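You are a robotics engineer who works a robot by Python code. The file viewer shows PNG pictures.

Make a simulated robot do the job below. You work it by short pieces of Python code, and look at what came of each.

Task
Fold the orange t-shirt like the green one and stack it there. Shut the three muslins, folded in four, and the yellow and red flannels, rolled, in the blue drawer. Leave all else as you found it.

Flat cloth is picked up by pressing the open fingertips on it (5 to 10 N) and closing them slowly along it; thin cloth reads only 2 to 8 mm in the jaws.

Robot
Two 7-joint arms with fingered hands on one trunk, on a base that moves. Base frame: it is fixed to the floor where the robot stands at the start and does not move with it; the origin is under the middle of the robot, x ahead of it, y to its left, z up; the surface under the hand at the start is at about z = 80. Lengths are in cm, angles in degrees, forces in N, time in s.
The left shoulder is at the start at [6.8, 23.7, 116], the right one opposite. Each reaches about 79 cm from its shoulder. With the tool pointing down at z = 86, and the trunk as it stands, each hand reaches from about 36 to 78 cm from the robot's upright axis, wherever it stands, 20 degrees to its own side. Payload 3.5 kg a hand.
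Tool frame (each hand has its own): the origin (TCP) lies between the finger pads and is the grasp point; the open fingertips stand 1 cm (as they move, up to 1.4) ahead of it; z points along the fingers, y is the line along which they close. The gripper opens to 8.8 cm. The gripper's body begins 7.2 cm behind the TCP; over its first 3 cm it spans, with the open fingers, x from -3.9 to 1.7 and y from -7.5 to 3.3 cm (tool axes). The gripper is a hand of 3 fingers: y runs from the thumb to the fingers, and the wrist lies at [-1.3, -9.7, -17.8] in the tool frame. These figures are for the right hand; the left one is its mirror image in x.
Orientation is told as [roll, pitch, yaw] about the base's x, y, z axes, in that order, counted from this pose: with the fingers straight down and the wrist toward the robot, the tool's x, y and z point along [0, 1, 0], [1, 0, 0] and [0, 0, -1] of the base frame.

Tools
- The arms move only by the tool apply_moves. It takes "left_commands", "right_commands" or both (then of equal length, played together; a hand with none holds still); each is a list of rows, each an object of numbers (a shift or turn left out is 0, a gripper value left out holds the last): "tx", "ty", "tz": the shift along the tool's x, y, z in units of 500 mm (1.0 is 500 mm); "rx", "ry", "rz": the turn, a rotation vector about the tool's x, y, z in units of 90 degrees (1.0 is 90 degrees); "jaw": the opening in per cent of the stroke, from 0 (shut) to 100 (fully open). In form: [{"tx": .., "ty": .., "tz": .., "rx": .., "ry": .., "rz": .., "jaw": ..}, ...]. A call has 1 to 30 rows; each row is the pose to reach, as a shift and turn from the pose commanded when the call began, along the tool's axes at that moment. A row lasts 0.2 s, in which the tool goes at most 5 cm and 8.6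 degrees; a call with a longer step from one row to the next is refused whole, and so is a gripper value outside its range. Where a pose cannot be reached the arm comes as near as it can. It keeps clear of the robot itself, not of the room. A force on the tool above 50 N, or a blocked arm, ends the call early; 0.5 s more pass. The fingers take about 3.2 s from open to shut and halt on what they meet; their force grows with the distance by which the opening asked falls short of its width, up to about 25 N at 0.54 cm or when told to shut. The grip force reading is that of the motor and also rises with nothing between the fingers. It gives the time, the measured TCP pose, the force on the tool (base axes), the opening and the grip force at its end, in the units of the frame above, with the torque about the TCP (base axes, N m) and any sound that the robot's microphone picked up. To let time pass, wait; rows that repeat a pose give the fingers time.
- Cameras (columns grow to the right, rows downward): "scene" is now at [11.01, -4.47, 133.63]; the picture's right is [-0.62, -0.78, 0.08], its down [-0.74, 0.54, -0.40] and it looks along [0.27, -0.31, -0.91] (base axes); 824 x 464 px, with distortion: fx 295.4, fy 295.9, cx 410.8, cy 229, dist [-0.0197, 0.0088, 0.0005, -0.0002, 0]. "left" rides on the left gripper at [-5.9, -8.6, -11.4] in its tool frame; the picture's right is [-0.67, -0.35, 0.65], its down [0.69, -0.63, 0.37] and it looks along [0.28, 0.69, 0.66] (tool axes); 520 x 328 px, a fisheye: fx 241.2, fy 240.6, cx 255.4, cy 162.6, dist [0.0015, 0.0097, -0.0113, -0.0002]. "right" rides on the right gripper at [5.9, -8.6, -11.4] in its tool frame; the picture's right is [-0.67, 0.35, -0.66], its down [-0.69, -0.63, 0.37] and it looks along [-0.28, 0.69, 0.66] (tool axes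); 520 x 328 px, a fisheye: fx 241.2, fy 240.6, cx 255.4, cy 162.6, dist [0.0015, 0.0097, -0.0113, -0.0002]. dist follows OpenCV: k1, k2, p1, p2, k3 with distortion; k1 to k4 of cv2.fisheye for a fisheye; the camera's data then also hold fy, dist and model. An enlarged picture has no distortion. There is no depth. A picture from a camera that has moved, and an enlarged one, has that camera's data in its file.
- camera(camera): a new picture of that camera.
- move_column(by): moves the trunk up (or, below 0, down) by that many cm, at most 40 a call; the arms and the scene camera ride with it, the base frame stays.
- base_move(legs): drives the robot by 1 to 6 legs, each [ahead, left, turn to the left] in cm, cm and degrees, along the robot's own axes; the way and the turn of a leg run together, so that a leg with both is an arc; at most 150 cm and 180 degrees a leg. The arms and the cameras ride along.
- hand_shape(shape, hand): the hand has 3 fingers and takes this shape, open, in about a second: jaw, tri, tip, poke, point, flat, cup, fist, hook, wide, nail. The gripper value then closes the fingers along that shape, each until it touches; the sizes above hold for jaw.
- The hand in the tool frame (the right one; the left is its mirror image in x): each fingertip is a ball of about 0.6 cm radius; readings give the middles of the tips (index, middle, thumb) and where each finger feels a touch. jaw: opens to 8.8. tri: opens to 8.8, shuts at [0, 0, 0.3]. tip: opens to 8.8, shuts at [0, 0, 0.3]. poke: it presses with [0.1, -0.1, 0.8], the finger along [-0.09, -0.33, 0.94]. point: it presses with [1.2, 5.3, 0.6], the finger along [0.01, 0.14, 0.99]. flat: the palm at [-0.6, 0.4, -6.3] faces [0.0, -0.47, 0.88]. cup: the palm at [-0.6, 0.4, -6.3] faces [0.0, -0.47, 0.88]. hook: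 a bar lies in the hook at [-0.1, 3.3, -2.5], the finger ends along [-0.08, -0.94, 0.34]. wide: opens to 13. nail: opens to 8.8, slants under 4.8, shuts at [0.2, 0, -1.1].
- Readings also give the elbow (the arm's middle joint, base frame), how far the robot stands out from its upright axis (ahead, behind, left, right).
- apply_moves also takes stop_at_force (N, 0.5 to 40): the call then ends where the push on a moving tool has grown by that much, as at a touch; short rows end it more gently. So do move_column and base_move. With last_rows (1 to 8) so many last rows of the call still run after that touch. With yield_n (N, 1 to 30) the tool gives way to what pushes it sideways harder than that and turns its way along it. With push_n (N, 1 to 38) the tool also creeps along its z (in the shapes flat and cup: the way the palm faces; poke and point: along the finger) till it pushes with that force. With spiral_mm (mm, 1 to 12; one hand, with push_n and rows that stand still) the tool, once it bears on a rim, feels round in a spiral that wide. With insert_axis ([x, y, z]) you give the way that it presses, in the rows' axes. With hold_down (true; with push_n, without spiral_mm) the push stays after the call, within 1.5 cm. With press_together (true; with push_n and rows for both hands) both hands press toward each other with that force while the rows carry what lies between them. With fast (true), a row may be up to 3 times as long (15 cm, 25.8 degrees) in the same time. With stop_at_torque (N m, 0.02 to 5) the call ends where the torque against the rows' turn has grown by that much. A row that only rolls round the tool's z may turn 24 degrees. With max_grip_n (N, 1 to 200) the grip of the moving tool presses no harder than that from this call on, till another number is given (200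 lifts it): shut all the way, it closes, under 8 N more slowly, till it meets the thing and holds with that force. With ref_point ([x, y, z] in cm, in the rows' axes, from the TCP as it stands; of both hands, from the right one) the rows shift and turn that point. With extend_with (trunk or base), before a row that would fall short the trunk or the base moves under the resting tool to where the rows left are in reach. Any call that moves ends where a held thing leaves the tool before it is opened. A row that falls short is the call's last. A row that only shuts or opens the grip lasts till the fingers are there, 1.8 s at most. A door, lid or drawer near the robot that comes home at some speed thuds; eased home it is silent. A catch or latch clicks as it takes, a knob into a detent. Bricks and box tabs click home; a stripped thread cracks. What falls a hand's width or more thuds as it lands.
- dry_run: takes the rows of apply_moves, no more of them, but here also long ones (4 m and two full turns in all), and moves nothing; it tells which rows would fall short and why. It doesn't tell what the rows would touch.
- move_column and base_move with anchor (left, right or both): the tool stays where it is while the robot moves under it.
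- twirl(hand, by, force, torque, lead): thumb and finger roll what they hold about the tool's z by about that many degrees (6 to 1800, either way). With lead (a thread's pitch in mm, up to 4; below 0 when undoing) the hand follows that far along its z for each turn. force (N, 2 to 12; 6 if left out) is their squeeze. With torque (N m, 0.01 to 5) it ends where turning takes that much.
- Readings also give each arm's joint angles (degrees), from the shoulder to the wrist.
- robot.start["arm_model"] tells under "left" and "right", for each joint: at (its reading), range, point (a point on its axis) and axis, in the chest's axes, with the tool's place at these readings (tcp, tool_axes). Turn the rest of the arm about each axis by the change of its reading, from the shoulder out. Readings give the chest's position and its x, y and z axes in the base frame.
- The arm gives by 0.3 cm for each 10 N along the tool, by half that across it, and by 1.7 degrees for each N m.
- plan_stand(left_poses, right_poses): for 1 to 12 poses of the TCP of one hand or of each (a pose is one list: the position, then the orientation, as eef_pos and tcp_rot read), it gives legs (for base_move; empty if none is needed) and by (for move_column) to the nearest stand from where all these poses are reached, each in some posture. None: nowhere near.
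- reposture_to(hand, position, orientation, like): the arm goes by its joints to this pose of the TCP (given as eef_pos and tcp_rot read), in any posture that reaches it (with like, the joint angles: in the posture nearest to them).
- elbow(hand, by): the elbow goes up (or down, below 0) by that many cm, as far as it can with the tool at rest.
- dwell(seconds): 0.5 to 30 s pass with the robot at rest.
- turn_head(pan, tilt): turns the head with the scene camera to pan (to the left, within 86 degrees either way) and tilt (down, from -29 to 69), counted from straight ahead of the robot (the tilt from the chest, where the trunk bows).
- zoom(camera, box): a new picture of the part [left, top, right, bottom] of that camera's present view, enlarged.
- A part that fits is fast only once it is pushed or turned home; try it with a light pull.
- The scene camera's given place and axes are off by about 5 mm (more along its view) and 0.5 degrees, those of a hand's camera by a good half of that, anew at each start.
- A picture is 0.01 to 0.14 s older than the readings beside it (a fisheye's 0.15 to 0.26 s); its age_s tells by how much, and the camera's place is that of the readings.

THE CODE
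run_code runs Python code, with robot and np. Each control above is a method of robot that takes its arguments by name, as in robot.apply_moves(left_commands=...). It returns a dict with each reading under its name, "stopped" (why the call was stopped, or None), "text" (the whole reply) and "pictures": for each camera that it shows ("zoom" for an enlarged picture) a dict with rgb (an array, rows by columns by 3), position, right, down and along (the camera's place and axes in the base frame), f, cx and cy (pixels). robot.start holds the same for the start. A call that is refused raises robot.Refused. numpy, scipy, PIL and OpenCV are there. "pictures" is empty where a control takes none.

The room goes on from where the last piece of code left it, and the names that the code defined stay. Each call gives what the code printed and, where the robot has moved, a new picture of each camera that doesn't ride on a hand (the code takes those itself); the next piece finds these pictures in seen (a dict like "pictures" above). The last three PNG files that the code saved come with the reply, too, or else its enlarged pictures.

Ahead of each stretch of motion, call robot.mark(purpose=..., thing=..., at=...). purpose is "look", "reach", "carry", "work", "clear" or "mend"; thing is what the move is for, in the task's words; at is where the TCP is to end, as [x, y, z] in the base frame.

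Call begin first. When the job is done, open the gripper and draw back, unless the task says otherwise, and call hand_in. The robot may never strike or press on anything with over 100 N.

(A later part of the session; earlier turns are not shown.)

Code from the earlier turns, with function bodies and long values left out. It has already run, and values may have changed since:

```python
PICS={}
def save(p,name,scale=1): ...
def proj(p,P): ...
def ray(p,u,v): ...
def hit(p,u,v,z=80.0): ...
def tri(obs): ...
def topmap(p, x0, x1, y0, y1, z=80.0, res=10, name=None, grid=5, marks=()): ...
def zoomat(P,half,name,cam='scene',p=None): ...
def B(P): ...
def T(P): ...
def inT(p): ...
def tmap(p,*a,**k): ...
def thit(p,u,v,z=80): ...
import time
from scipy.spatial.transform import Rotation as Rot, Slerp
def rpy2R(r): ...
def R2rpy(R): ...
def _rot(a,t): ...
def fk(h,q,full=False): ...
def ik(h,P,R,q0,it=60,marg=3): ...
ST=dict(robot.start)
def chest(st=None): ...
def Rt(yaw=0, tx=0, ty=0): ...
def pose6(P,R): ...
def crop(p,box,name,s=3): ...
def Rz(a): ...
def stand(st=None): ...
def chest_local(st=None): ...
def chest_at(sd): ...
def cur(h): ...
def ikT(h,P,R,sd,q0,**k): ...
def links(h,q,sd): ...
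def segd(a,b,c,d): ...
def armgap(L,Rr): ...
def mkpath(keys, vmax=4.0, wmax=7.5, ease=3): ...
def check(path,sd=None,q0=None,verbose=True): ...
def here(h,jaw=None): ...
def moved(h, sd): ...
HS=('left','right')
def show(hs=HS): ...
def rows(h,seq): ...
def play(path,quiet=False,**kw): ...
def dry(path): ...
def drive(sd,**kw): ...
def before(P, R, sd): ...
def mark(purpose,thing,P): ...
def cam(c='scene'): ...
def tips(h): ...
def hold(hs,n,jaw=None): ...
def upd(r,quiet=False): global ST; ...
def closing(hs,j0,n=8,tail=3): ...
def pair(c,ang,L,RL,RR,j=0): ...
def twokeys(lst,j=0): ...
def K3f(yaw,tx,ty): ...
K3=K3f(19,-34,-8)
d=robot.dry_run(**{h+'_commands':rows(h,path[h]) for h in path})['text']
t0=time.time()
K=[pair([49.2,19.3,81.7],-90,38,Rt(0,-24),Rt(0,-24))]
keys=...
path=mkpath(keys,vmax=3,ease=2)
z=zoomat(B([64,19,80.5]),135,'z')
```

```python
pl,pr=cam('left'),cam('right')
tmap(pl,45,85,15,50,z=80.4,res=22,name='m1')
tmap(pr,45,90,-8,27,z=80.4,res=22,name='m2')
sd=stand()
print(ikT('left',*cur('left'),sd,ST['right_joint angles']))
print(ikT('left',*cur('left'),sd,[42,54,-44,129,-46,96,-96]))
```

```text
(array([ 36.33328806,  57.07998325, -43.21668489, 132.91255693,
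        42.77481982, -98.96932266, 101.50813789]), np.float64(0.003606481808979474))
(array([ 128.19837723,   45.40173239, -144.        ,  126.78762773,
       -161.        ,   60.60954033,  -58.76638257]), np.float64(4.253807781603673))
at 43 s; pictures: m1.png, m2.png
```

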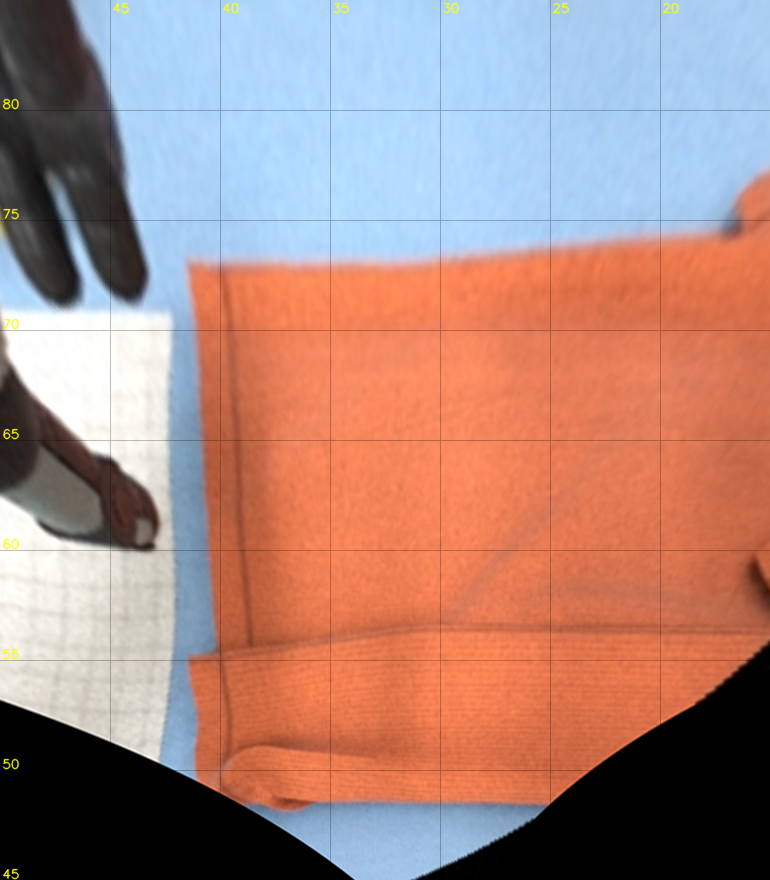

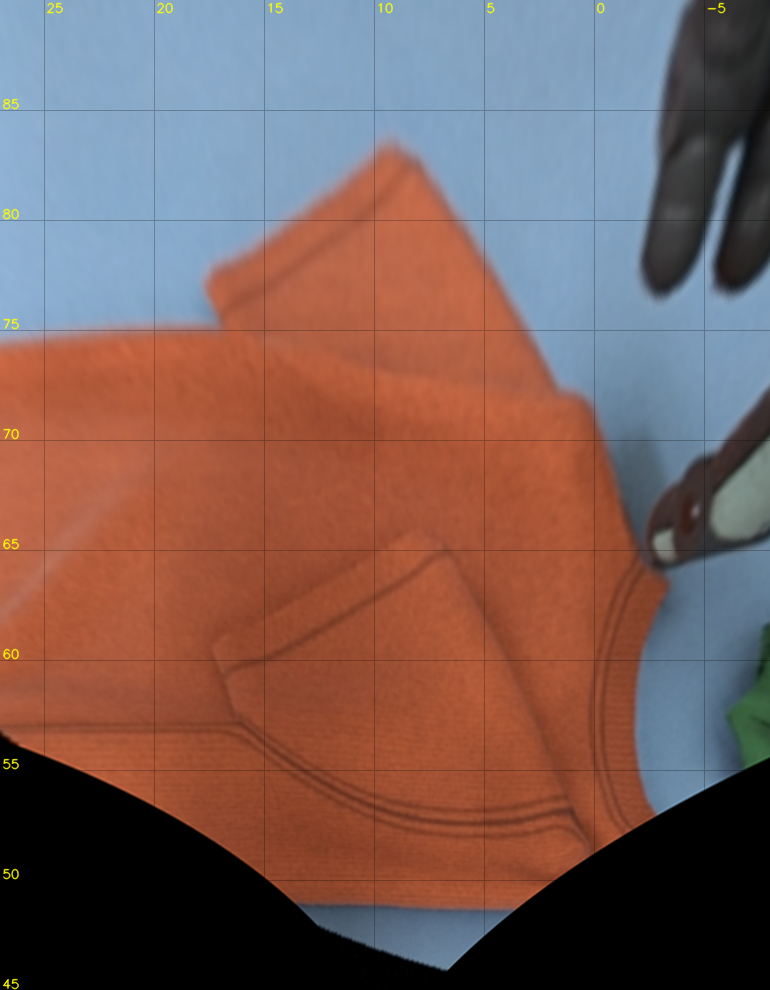

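```python
RL2=Rt(0,1);RR2=Rt(18,1)
keys={'left':[here('left',3.1),([67,39,87.5],Rt(1,-3),2.8),([70.6,39.2,83.3],RL2,2.8)],
      'right':[here('right',3.1),([74,8.5,88.5],Rt(13,-3),2.8),([79.3,10.3,83.3],RR2,2.8)]}
path=mkpath(keys,vmax=3.5,ease=2);check(path);dry(path)
```

```text
N 9 err {'left': (np.float64(3.26), 8), 'right': (np.float64(0.02), 5)} gap 14.6 8 low 87.3 jump 16 {'left': [42.0, 24.0, -23.0, 87.0, 161.0, 92.0, -169.0], 'right': [75.0, 18.0, -51.0, 36.0, 68.0, -56.0, 28.0]}
dry: left hand would fall short: row 5, 6, 7, 8, 9 (row 5: joint 5, 7 at its end (1 is at the shoulder); short by 1.1 cm and 1.0 degrees; another posture of the arm reaches the last pose; with extend_with the robot looks for a place from which the rows are in reach)
left fingertips at the last pose, as now bent (base frame): [[78.1, 26.4, 82.9], [78.4, 27.9, 82.8], [73.9, 27.7, 82.9]]
right fingertips at the last pose, as now bent (base frame): [[82.0, -2.0, 82.9], [82.1, -3.4, 82.9], [77.6, -3.2, 83.1]]
at 43 s; pictures: scene
```

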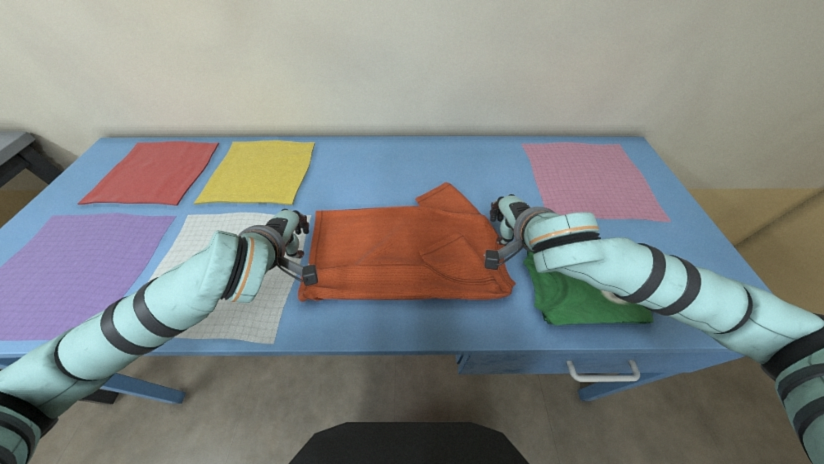

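```python
t0=time.time()
Pt=[68.5,39,90];Rq=Rt(0,-2)
q,e=ikT('left',Pt,Rq,stand(),[50,50,-44,100,55,-85,80]);print(q,e)
p6=pose6(Pt,Rq)
mark('reach','orange t-shirt',[70.6,39.2,83.3])
upd(robot.reposture_to(hand='left',position=p6[:3],orientation=p6[3:],like=[float(a) for a in q]))
keys={'left':[here('left',3.1),([69.8,39.1,87],Rt(0,0),2.8),([70.6,39.2,83.3],RL2,2.8)],
      'right':[here('right',3.1),([74,8.5,88.5],Rt(13,-3),2.8),([79.3,10.3,83.3],RR2,2.8)]}
path=mkpath(keys,vmax=3.5,ease=2);q,e,g=check(path)
if e<.5:
    play(path)
    pl,pr=cam('left'),cam('right')
    tmap(pl,62,80,30,48,z=80.6,res=40,name='m1',grid=2,marks=tips('left'))
    tmap(pr,70,88,2,20,z=80.6,res=40,name='m2',grid=2,marks=tips('right'))
print(time.time()-t0)
```

```text
[ 55.05423454  48.75634965 -43.18237008  97.67475473  62.86354622
 -88.21688643  77.76714329] 0.004697128054510211
t47.0 l P[68.58 39.   90.03] rpy[ 0. -2. -0.] F[ 1.5 -0.5 -1.9] open 3.08 grip 0.0 q[54, 49, -42, 98, 63, -89, 77]
t47.0 r P[58.04  2.02 90.94] rpy[ -0. -15.   3.] F[ 0.4 -1.2  0.1] open 3.17 grip 0.0 q[42, 54, -44, 129, 45, -96, 96]
N 9 err {'left': (np.float64(0.01), 3), 'right': (np.float64(0.02), 5)} gap 16.5 6 low 92.5 jump 16 {'left': [53.0, 42.0, -45.0, 84.0, 57.0, -78.0, 69.0], 'right': [74.0, 18.0, -51.0, 36.0, 68.0, -56.0, 28.0]}
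t49.7 l P[70.59 39.3  83.23] rpy[-0.  1.  0.] F[0.3 0.7 0.4] open 2.83 grip 0.0 q[53, 43, -44, 86, 57, -79, 70]
t49.7 r P[79.29 10.34 83.22] rpy[ 0.  1. 18.] F[ 0.9 -0.3 -1.4] open 2.85 grip 0.1 q[73, 18, -49, 39, 66, -58, 30]
6.041969537734985
at 50 s; pictures: scene, m1.png, m2.png
```

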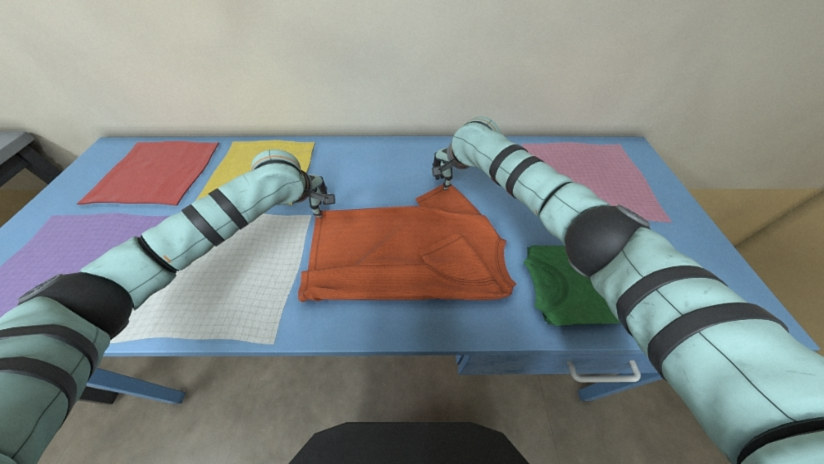

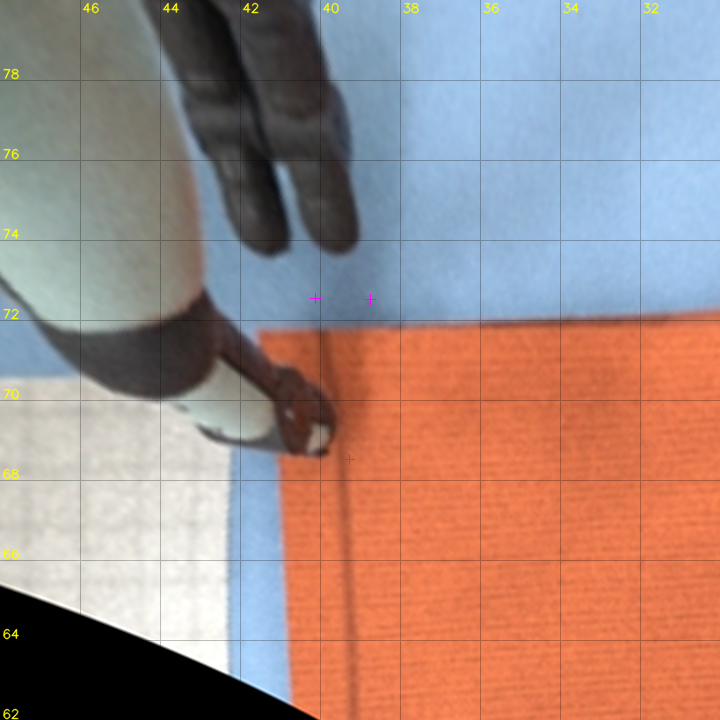

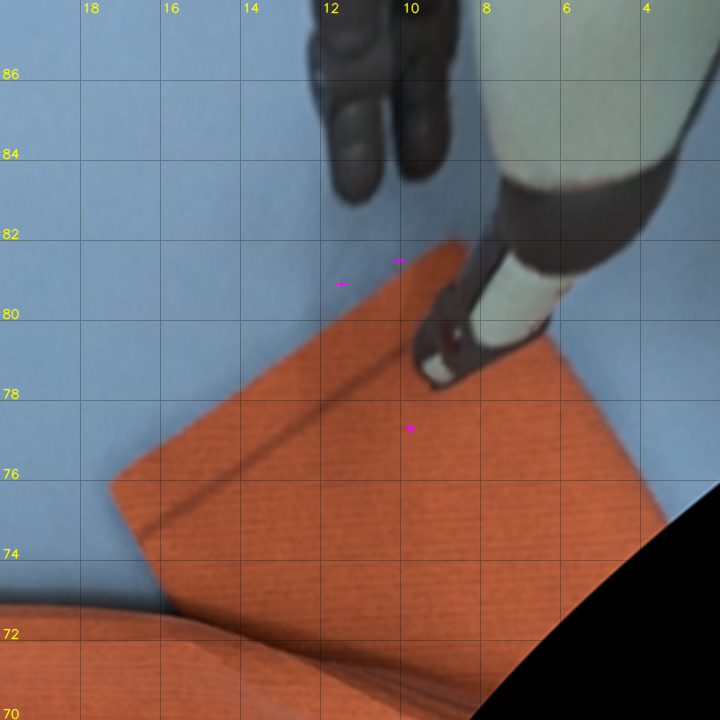

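```python
t0=time.time()
def pinch(tg,j0,F=7,nset=5,nclose=6,thing='',z0=None):
    # tg: {hand:(P,R)} pose just in touch; comes down, presses, closes
    h0=list(tg)[0];mark('reach',thing,tg[h0][0])
    path=mkpath({h:[here(h,j0),(tg[h][0],tg[h][1],j0)] for h in tg},vmax=1.6,ease=1)
    play(path,quiet=True)
    mark('work',thing,tg[h0][0])
    js=[j0]*nset+list(np.linspace(j0,0,nclose+1)[1:])+[0]
    play({h:[(*cur(h),j) for j in js] for h in tg},push_n=F)
    for h in tg: print(h,np.round(tips(h),2).tolist())
pinch({'left':([70.1,39.2,81.2],RL2),'right':([79.1,10.2,81.2],RR2)},2.8,thing='orange t-shirt')
def handzoom(h,name,half=85):
    c=(272,200) if h=='left' else (240,200)
    z=robot.zoom(camera=h,box=[c[0]-half,c[1]-half,c[0]+half,c[1]+half])['pictures']['zoom'];save(z,name,1.4);return z
handzoom('left','l');handzoom('right','r')
print(time.time()-t0)
```

```text
> left_touch: [[-0.82, 0.95, 0.97], -, -]
  > right_touch: [[0.72, 0.9, 0.92], -, -]
t54.6 l P[70.01 39.21 80.97] rpy[ 0.  1. -0.] F[-0.4  0.4  7.8] open 0.55 grip 24.7 q[51, 42, -46, 84, 54, -76, 69]
t54.6 r P[79.01 10.2  80.96] rpy[-0.  1. 18.] F[ 0.1 -0.3  6.9] open 0.57 grip 24.9 q[73, 16, -49, 33, 65, -53, 26]
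left [[70.73, 38.64, 80.7], [70.69, 40.09, 80.59], [69.56, 39.09, 80.86]]
right [[79.63, 10.81, 80.63], [80.13, 9.49, 80.66], [78.72, 10.07, 81.01]]
60.25793266296387
at 55 s; pictures: scene, l.png, r.png
```

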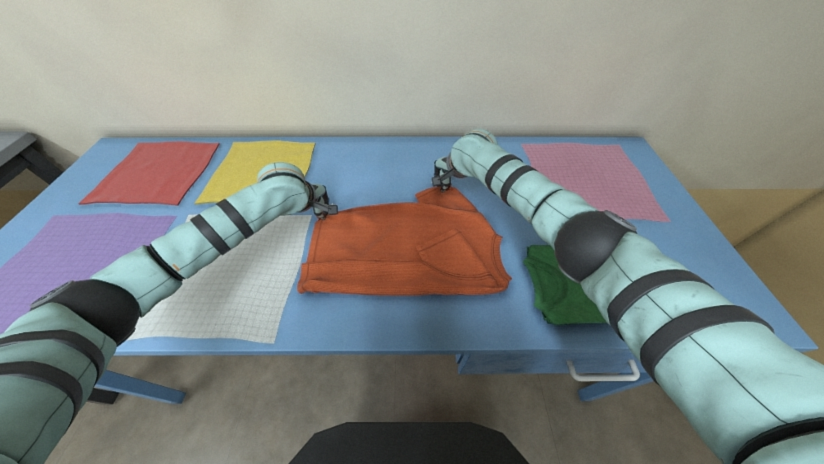

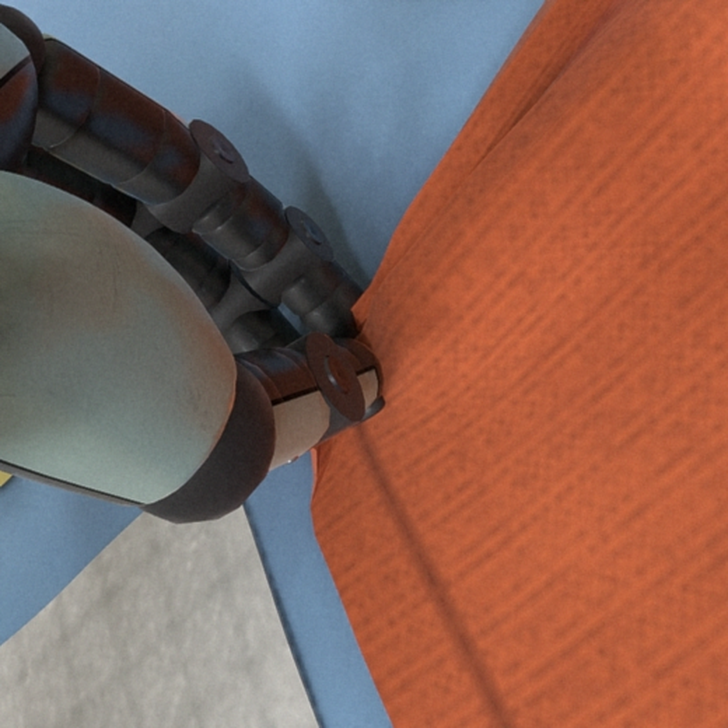

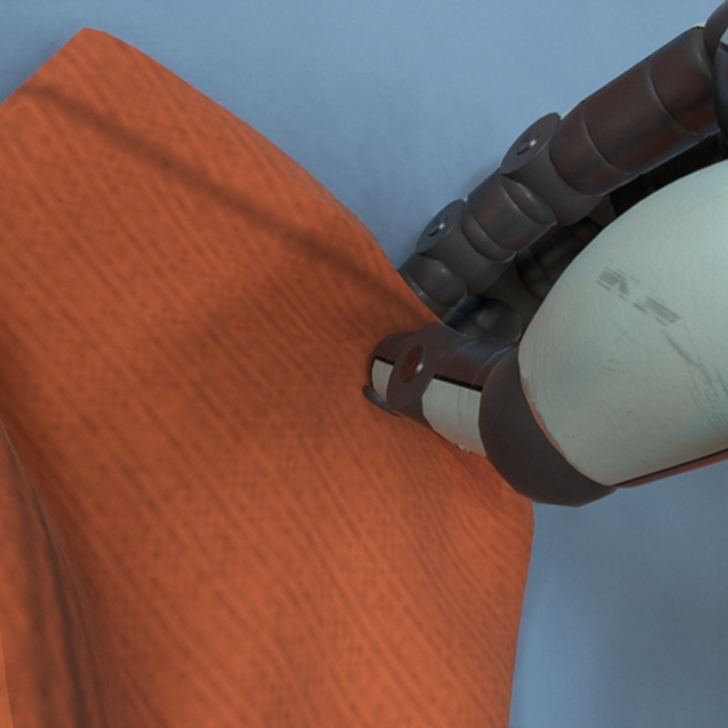

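```python
t0=time.time()
keys={'left':[here('left',0),([69,39.2,84],Rt(0,-6),0),([66.3,39.2,85.6],Rt(0,-17),0),([63.8,39.2,84.6],Rt(0,-27),0),([62.2,39.2,82.6],Rt(0,-33),0)],
      'right':[here('right',0),([75.5,10.2,88.5],Rt(12,-6),0),([67,10.2,93],Rt(2,-17),0),([58.5,10.2,89],Rt(-6,-27),0),([54,10.2,83.4],Rt(-10,-33),0)]}
path=mkpath(keys,vmax=2.4,wmax=5,ease=2);q,e,g=check(path)
mark('work','orange t-shirt',[54,10.2,83.4])
if e<.5: play(path)
z=zoomat(B([60,19,80.5]),135,'z')
tmap(z,42,80,-8,48,z=81,res=22,name='m1')
save(cam('right'),'r',1.5)
print(time.time()-t0)
```

```text
N 16 err {'left': (np.float64(0.02), 1), 'right': (np.float64(0.02), 0)} gap 11.9 15 low 85.2 jump 12 {'left': [25.0, 46.0, -45.0, 113.0, -4.0, -66.0, 95.0], 'right': [34.0, 30.0, -66.0, 118.0, 3.0, -114.0, 120.0]}
t58.6 l P[62.25 39.09 82.31] rpy[ -0. -33.   0.] F[1.3 3.  0.8] open 0.53 grip 25.5 q[24, 46, -44, 113, -4, -66, 94]
t58.6 r P[53.97 10.1  83.12] rpy[ -0. -32. -10.] F[-0.2 -0.  -0.9] open 0.4 grip 24.8 q[33, 30, -65, 119, 3, -114, 119]
62.1767258644104
at 59 s; pictures: scene, z.png, m1.png, r.png
```

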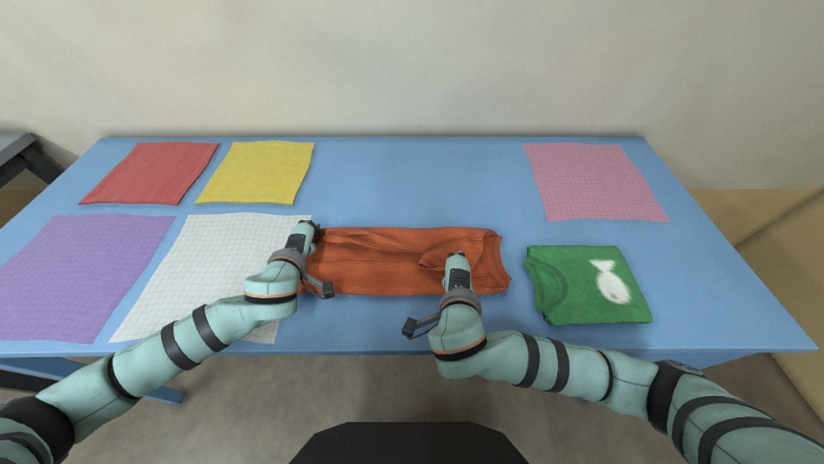

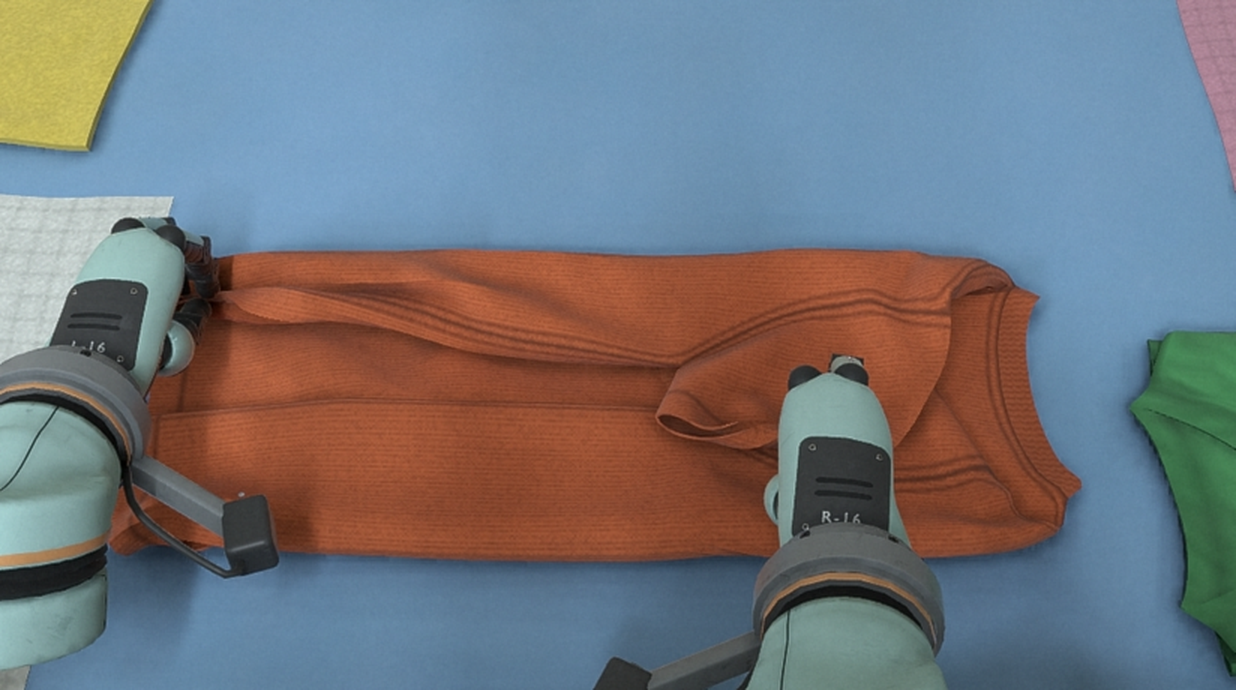

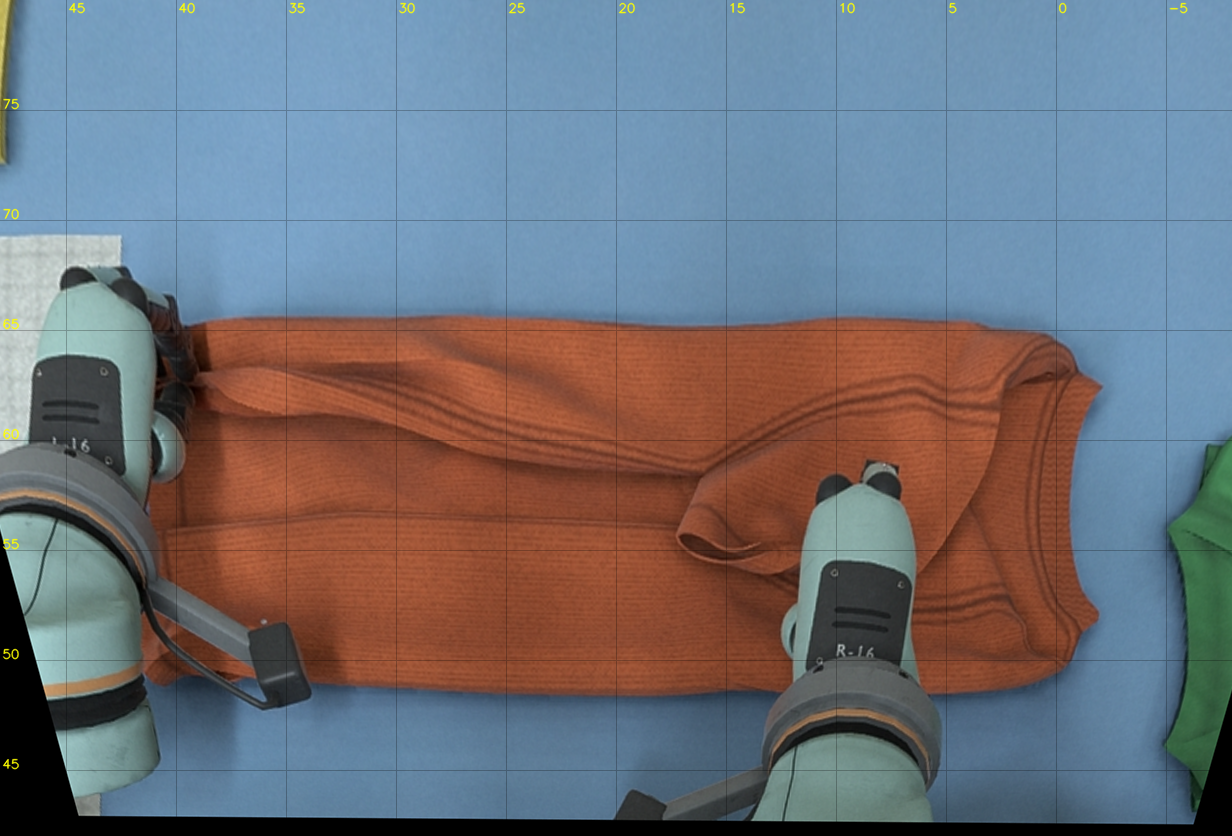

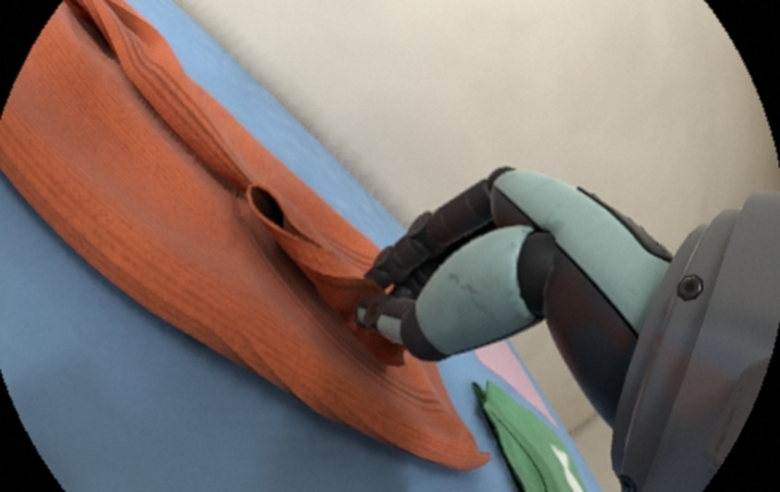

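```python
show()
t0=time.time()
keys={'left':[here('left',0),([60.2,39.3,82.2],Rt(0,-33),0)],
      'right':[here('right',0),([53.3,10.0,82.9],Rt(-10,-33),0)]}
path=mkpath(keys,vmax=1.0,wmax=5,ease=1)
for h in HS:
    P,R,_=path[h][-1];path[h]+=[(P,R,2.2)]
mark('work','orange t-shirt',[53.3,10,82.9])
play(path)
z=zoomat(B([60,19,80.5]),135,'z')
handzoom('left','l');handzoom('right','r')
print(time.time()-t0)
```

```text
t58.6 l P[62.25 39.09 82.31] rpy[ -0. -33.   0.] F[1.3 3.  0.8] open 0.53 grip 25.5 q[24, 46, -44, 113, -4, -66, 94]
t58.6 r P[53.97 10.1  83.12] rpy[ -0. -32. -10.] F[-0.2 -0.  -0.9] open 0.4 grip 24.8 q[33, 30, -65, 119, 3, -114, 119]
t61.3 l P[60.22 39.36 82.21] rpy[  0. -33.  -0.] F[ 0.4  1.1 -0.7] open 2.1 grip 0.0 q[21, 47, -43, 116, -6, -67, 95]
t61.3 r P[53.4  10.05 82.89] rpy[  0. -33. -10.] F[-0.7 -1.2 -1.8] open 2.25 grip 0.1 q[32, 30, -66, 119, 1, -114, 120]
33.8095486164093
at 61 s; pictures: scene, z.png, l.png, r.png
```

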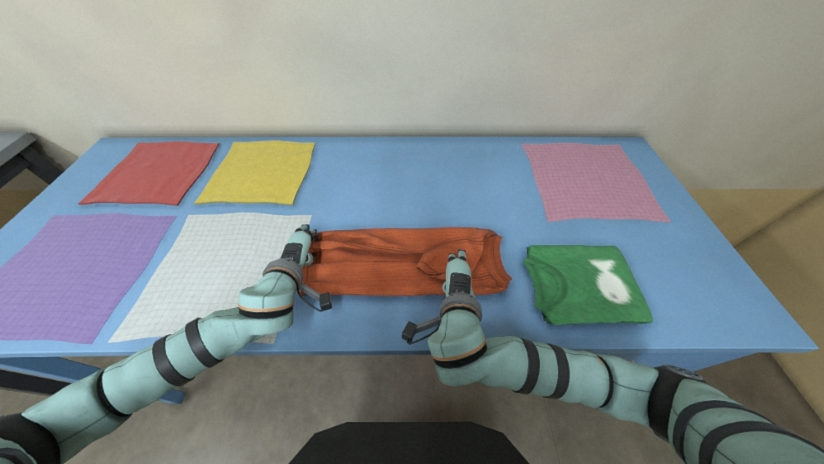

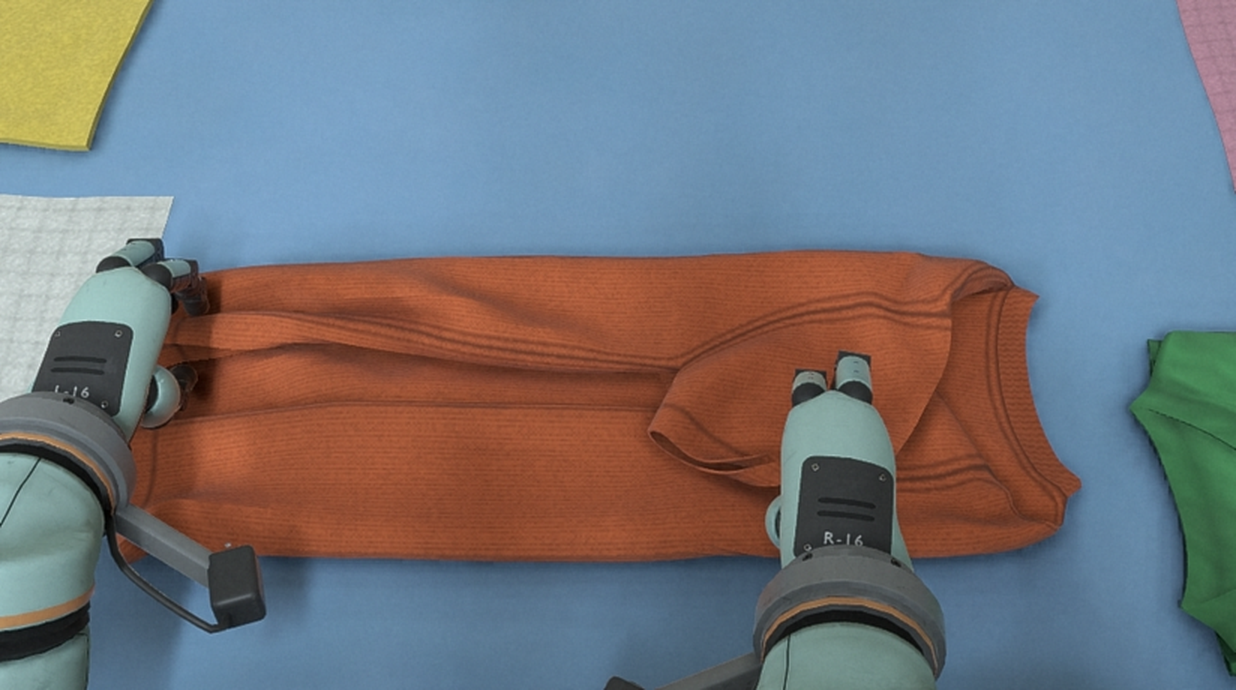

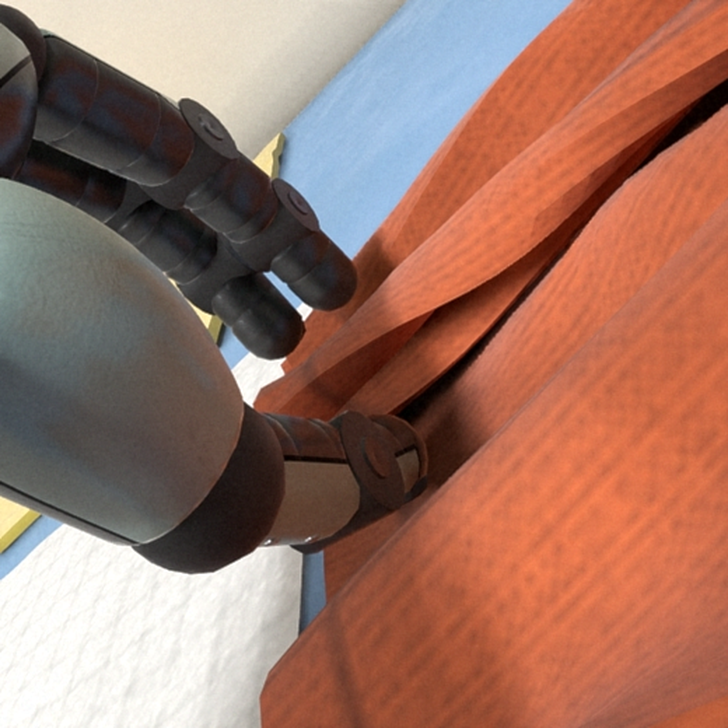

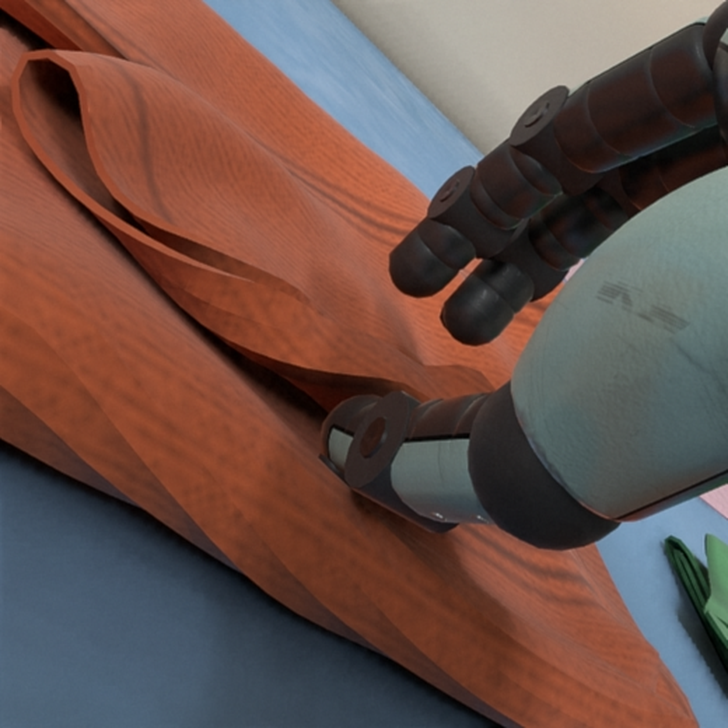

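```python
RL3=Rt(-82,0,12);RR3=Rt(85,0,-5)
print(RL3[:,2],RR3[:,2])
keys={'left':[here('left',2.2),([58.6,39.4,85.5],Rt(-3,-30),2.6),([62,39.5,88.5],Rt(-45,-12,6),3.4),([62.7,38.5,84.8],RL3,3.8)],
      'right':[here('right',2.2),([52,10,86.5],Rt(-6,-30),2.6),([52,24,89.5],Rt(42,-12),3.4),([52,38.5,84.8],RR3,3.8)]}
pathA=mkpath(keys,vmax=3.8,ease=2);qA,e,g=check(pathA);dry(pathA)
def foldkeys(start,lst):
    return {h:[start[h]]+[(np.array([start[h][0][0]+du,v,z]),R[h],0) for du,v,z,R in lst] for h in start}
def R3(t): return {'left':Rot.from_euler('x',t,degrees=True).as_matrix()@Rt(-82,0,12),'right':Rot.from_euler('x',t,degrees=True).as_matrix()@Rt(85,0,-5)}
print(R3(20)['left'][:,2])
st={h:pathA[h][-1] for h in HS}
pathB=mkpath(foldkeys(st,[(0,34,90,R3(3)),(0,21,96,R3(10)),(0,8,91,R3(16)),(0,1.5,84,R3(20))]),vmax=2.6,wmax=5,ease=2)
check(pathB,q0=qA)
```

```text
[ 0.20588831  0.02893571 -0.9781476 ] [ 0.08682409 -0.00759612 -0.9961947 ]
N 15 err {'left': (np.float64(0.02), 10), 'right': (np.float64(0.02), 11)} gap 2.0 14 low 85.3 jump 17 {'left': [68.0, 64.0, -76.0, 92.0, 118.0, -44.0, -46.0], 'right': [80.0, 9.0, -76.0, 76.0, 83.0, -55.0, 11.0]}
dry: every row is in reach
left fingertips at the last pose, as now bent (base frame): [[67.7, 26.0, 84.3], [69.0, 26.0, 84.6], [68.2, 29.5, 84.5]]
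right fingertips at the last pose, as now bent (base frame): [[57.6, 31.2, 84.4], [58.9, 30.9, 84.5], [57.2, 27.7, 84.5]]
[ 0.20588831  0.36173686 -0.90926149]
N 19 err {'left': (np.float64(0.02), 18), 'right': (np.float64(0.02), 0)} gap 2.0 18 low 89.2 jump 13 {'left': [95.0, -14.0, -87.0, 21.0, 110.0, -64.0, -17.0], 'right': [36.0, 65.0, -46.0, 103.0, 133.0, -51.0, -60.0]}
at 61 s; pictures: scene
```

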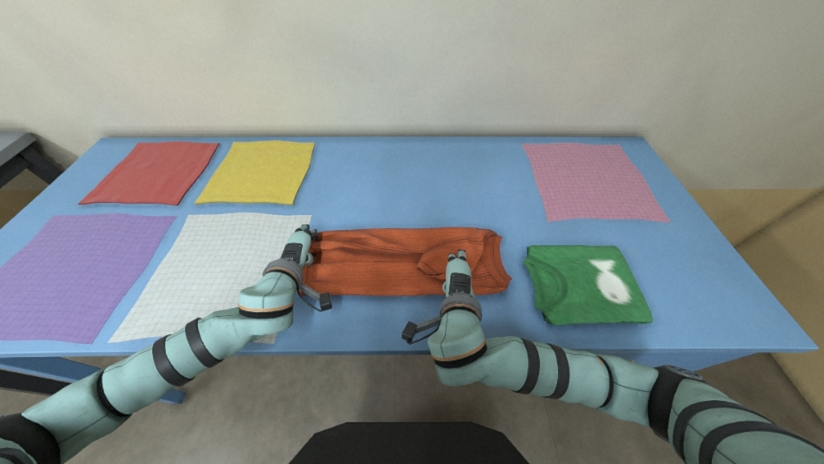

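```python
t0=time.time()
RL3=Rt(-82,0,8);RR3=Rt(86,0,-8)
keys={'left':[here('left',2.2),([58.6,39.4,85.5],Rt(-3,-30),2.6),([62,39.5,88.5],Rt(-45,-12,6),3.4),([62.7,38.5,84.8],RL3,3.8)],
      'right':[here('right',2.2),([52,10,86.5],Rt(-6,-30),2.6),([52,24,89.5],Rt(42,-12),3.4),([52,38.5,84.8],RR3,3.8)]}
pathA=mkpath(keys,vmax=3.8,ease=2);qA,e,g=check(pathA)
mark('reach','orange t-shirt',[62.7,38.5,84.8])
play(pathA)
pl,pr=cam('left'),cam('right')
mk=np.r_[tips('left'),tips('right')]
tmap(pl,46,70,28,48,z=81,res=36,name='m1',grid=2,marks=mk)
tmap(pr,46,70,28,48,z=81,res=36,name='m2',grid=2,marks=mk)
save(pl,'l',1.5)
print(time.time()-t0)
```

```text
N 16 err {'left': (np.float64(0.02), 12), 'right': (np.float64(0.02), 13)} gap 2.9 15 low 85.3 jump 17 {'left': [69.0, 62.0, -75.0, 88.0, 123.0, -49.0, -46.0], 'right': [80.0, 9.0, -77.0, 77.0, 79.0, -54.0, 12.0]}
t65.2 l P[62.71 38.49 84.76] rpy[  8.  -0. -82.] F[-0.7  1.5  0.2] open 3.6 grip 0.1 q[68, 63, -75, 90, 123, -48, -46]
t65.2 r P[52.   38.57 84.76] rpy[-8.  0. 86.] F[ 1.6 -1.3 -0.7] open 3.67 grip 0.0 q[79, 8, -75, 78, 78, -56, 13]
14.261780023574829
at 65 s; pictures: scene, m1.png, m2.png, l.png
```

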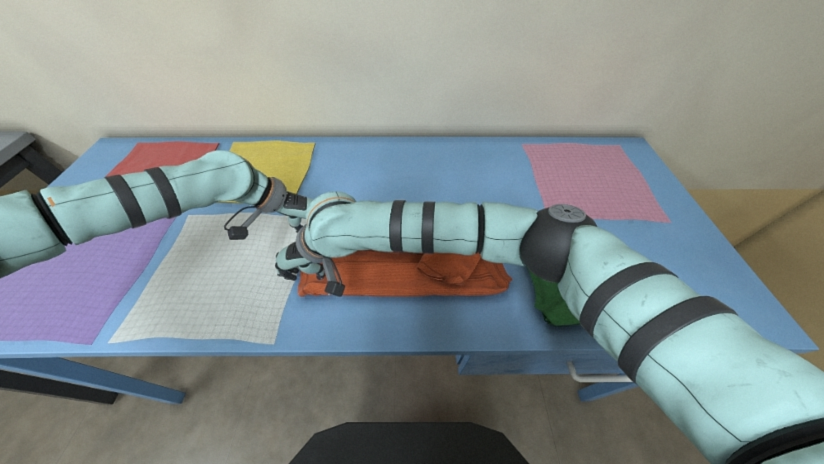

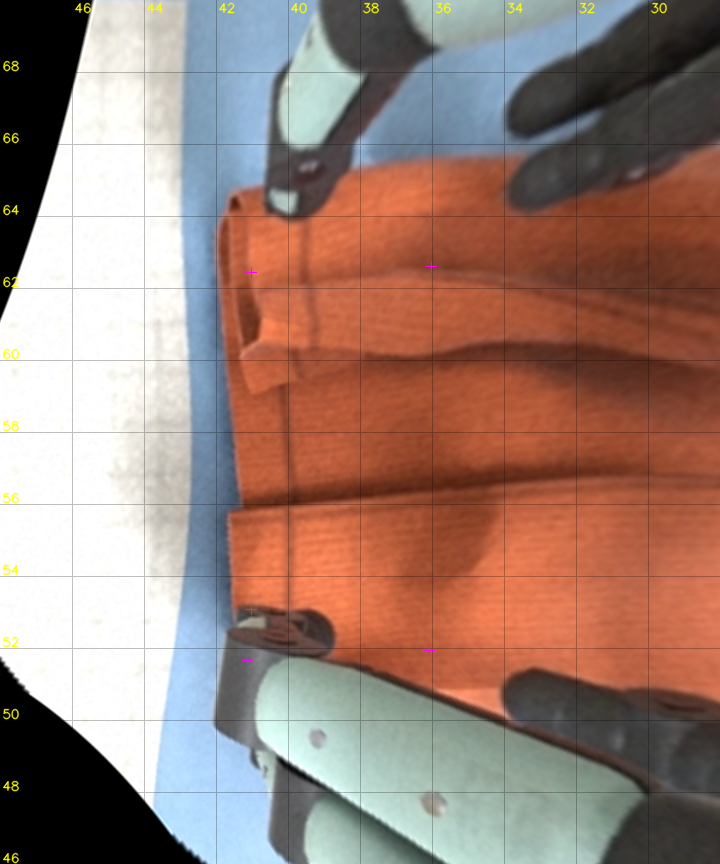

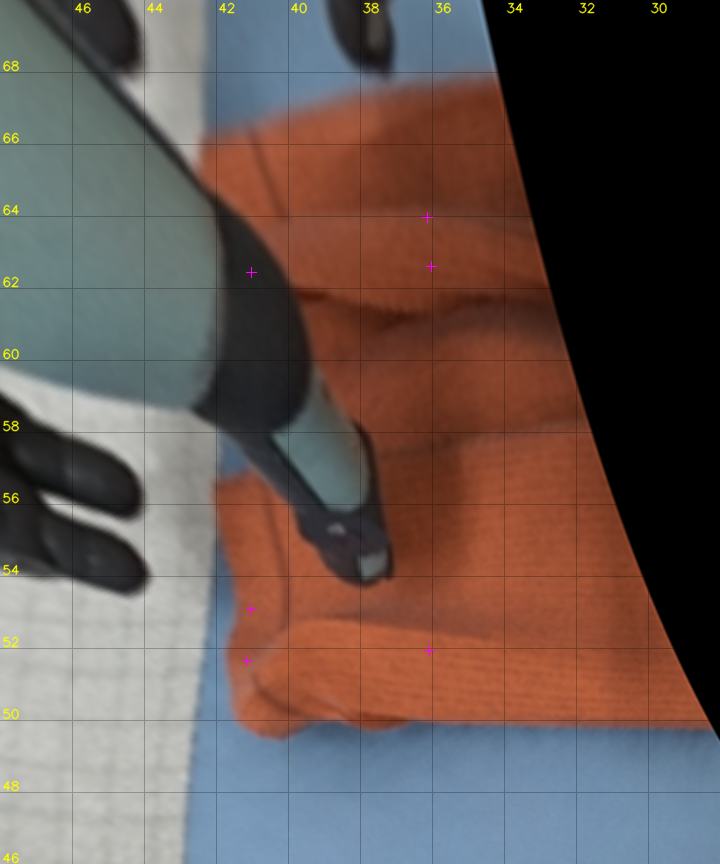

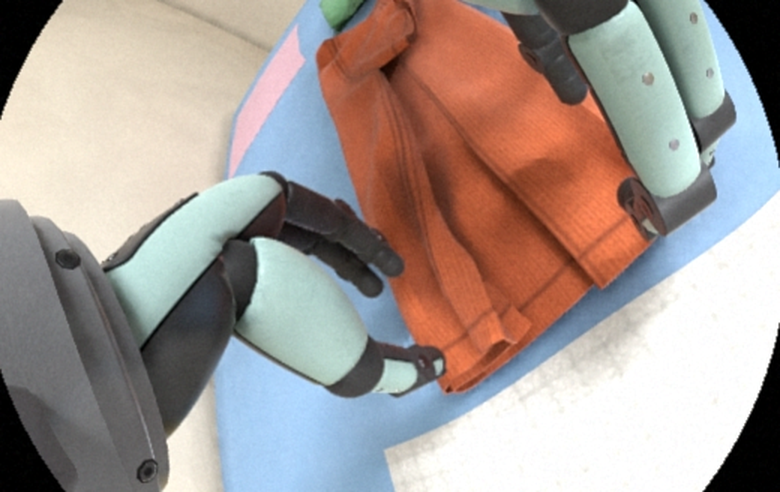

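```python
t0=time.time()
pinch({'left':([62.5,38.4,81.5],RL3),'right':([52.1,38.4,81.5],RR3)},3.7,F=8,nset=5,nclose=8,thing='orange t-shirt')
handzoom('left','l',110);handzoom('right','r',110)
print(time.time()-t0)
```

```text
t71.8 l P[62.51 38.27 81.24] rpy[  8.   0. -82.] F[1.2 2.5 9.8] open 0.65 grip 24.8 q[65, 60, -74, 86, 121, -46, -49]
t71.8 r P[52.03 38.34 81.07] rpy[-8.  0. 86.] F[ 0.4 -0.7  8.5] open 0.88 grip 24.6 q[75, 6, -77, 73, 76, -52, 8]
left [[62.26, 37.3, 81.0], [63.6, 37.68, 81.17], [62.32, 38.87, 81.16]]
right [[51.38, 39.32, 80.83], [52.98, 39.27, 80.94], [52.08, 37.96, 81.09]]
157.70418071746826
at 73 s; pictures: scene, l.png, r.png
```

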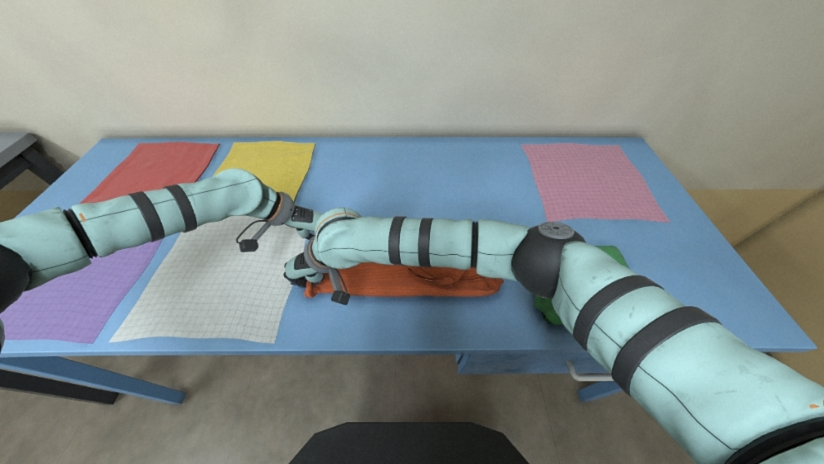

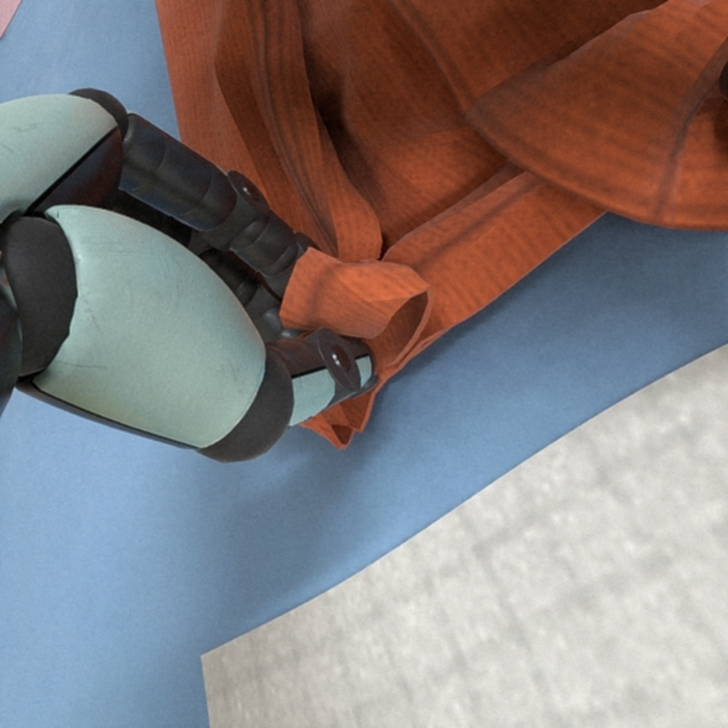

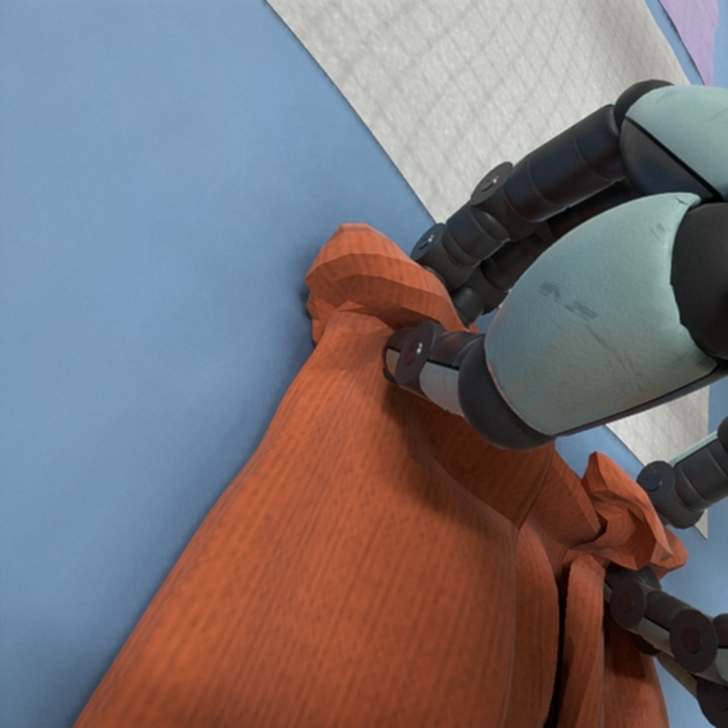

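```python
t0=time.time()
def RX(t): return Rot.from_euler('x',t,degrees=True).as_matrix()
def R3(t): return {'left':RX(t*.8)@Rt(-82+t*.25,0,8),'right':RX(t)@Rt(86,0,-8)}
st={h:here(h,0) for h in HS}
pathB=mkpath(foldkeys(st,[(0,35.5,87.5,R3(2)),(0,23,94.5,R3(9)),(0,10,91,R3(16)),(0,3.6,84.2,R3(20))]),vmax=2.5,wmax=5,ease=2)
q,e,g=check(pathB)
d=robot.dry_run(**{h+'_commands':rows(h,pathB[h]) for h in pathB})['text'];print(d)
if 'every row' in d:
    mark('work','orange t-shirt',pathB['right'][-1][0])
    play(pathB)
    z=zoomat(B([57,12,82]),110,'z')
    save(cam('left'),'l',1.5);save(cam('right'),'r',1.5)
print(time.time()-t0)
```

```text
N 19 err {'left': (np.float64(0.02), 18), 'right': (np.float64(0.02), 15)} gap 2.6 0 low 89.0 jump 9 {'left': [94.0, -1.0, -90.0, 42.0, 107.0, -58.0, -3.0], 'right': [37.0, 64.0, -48.0, 106.0, 126.0, -46.0, -59.0]}
every row is in reach
left fingertips at the last pose, as now bent (base frame): [[62.1, -7.3, 83.1], [63.4, -7.1, 83.5], [62.2, -5.9, 83.7]]
right fingertips at the last pose, as now bent (base frame): [[52.0, -4.0, 83.8], [53.3, -4.2, 84.0], [52.2, -5.5, 83.6]]
t81.9 l P[62.58  3.67 83.61] rpy[ 12.  16. -76.] F[-0.3 -0.6  0.6] open 0.33 grip 24.8 q[93, 0, -89, 45, 104, -59, 0]
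t81.9 r P[52.24  3.56 83.74] rpy[ -7. -20.  86.] F[ 0.4 -0.3 -0.4] open 0.57 grip 25.0 q[37, 64, -48, 107, 125, -45, -58]
402.6245057582855
at 84 s; pictures: scene, z.png, l.png, r.png
```

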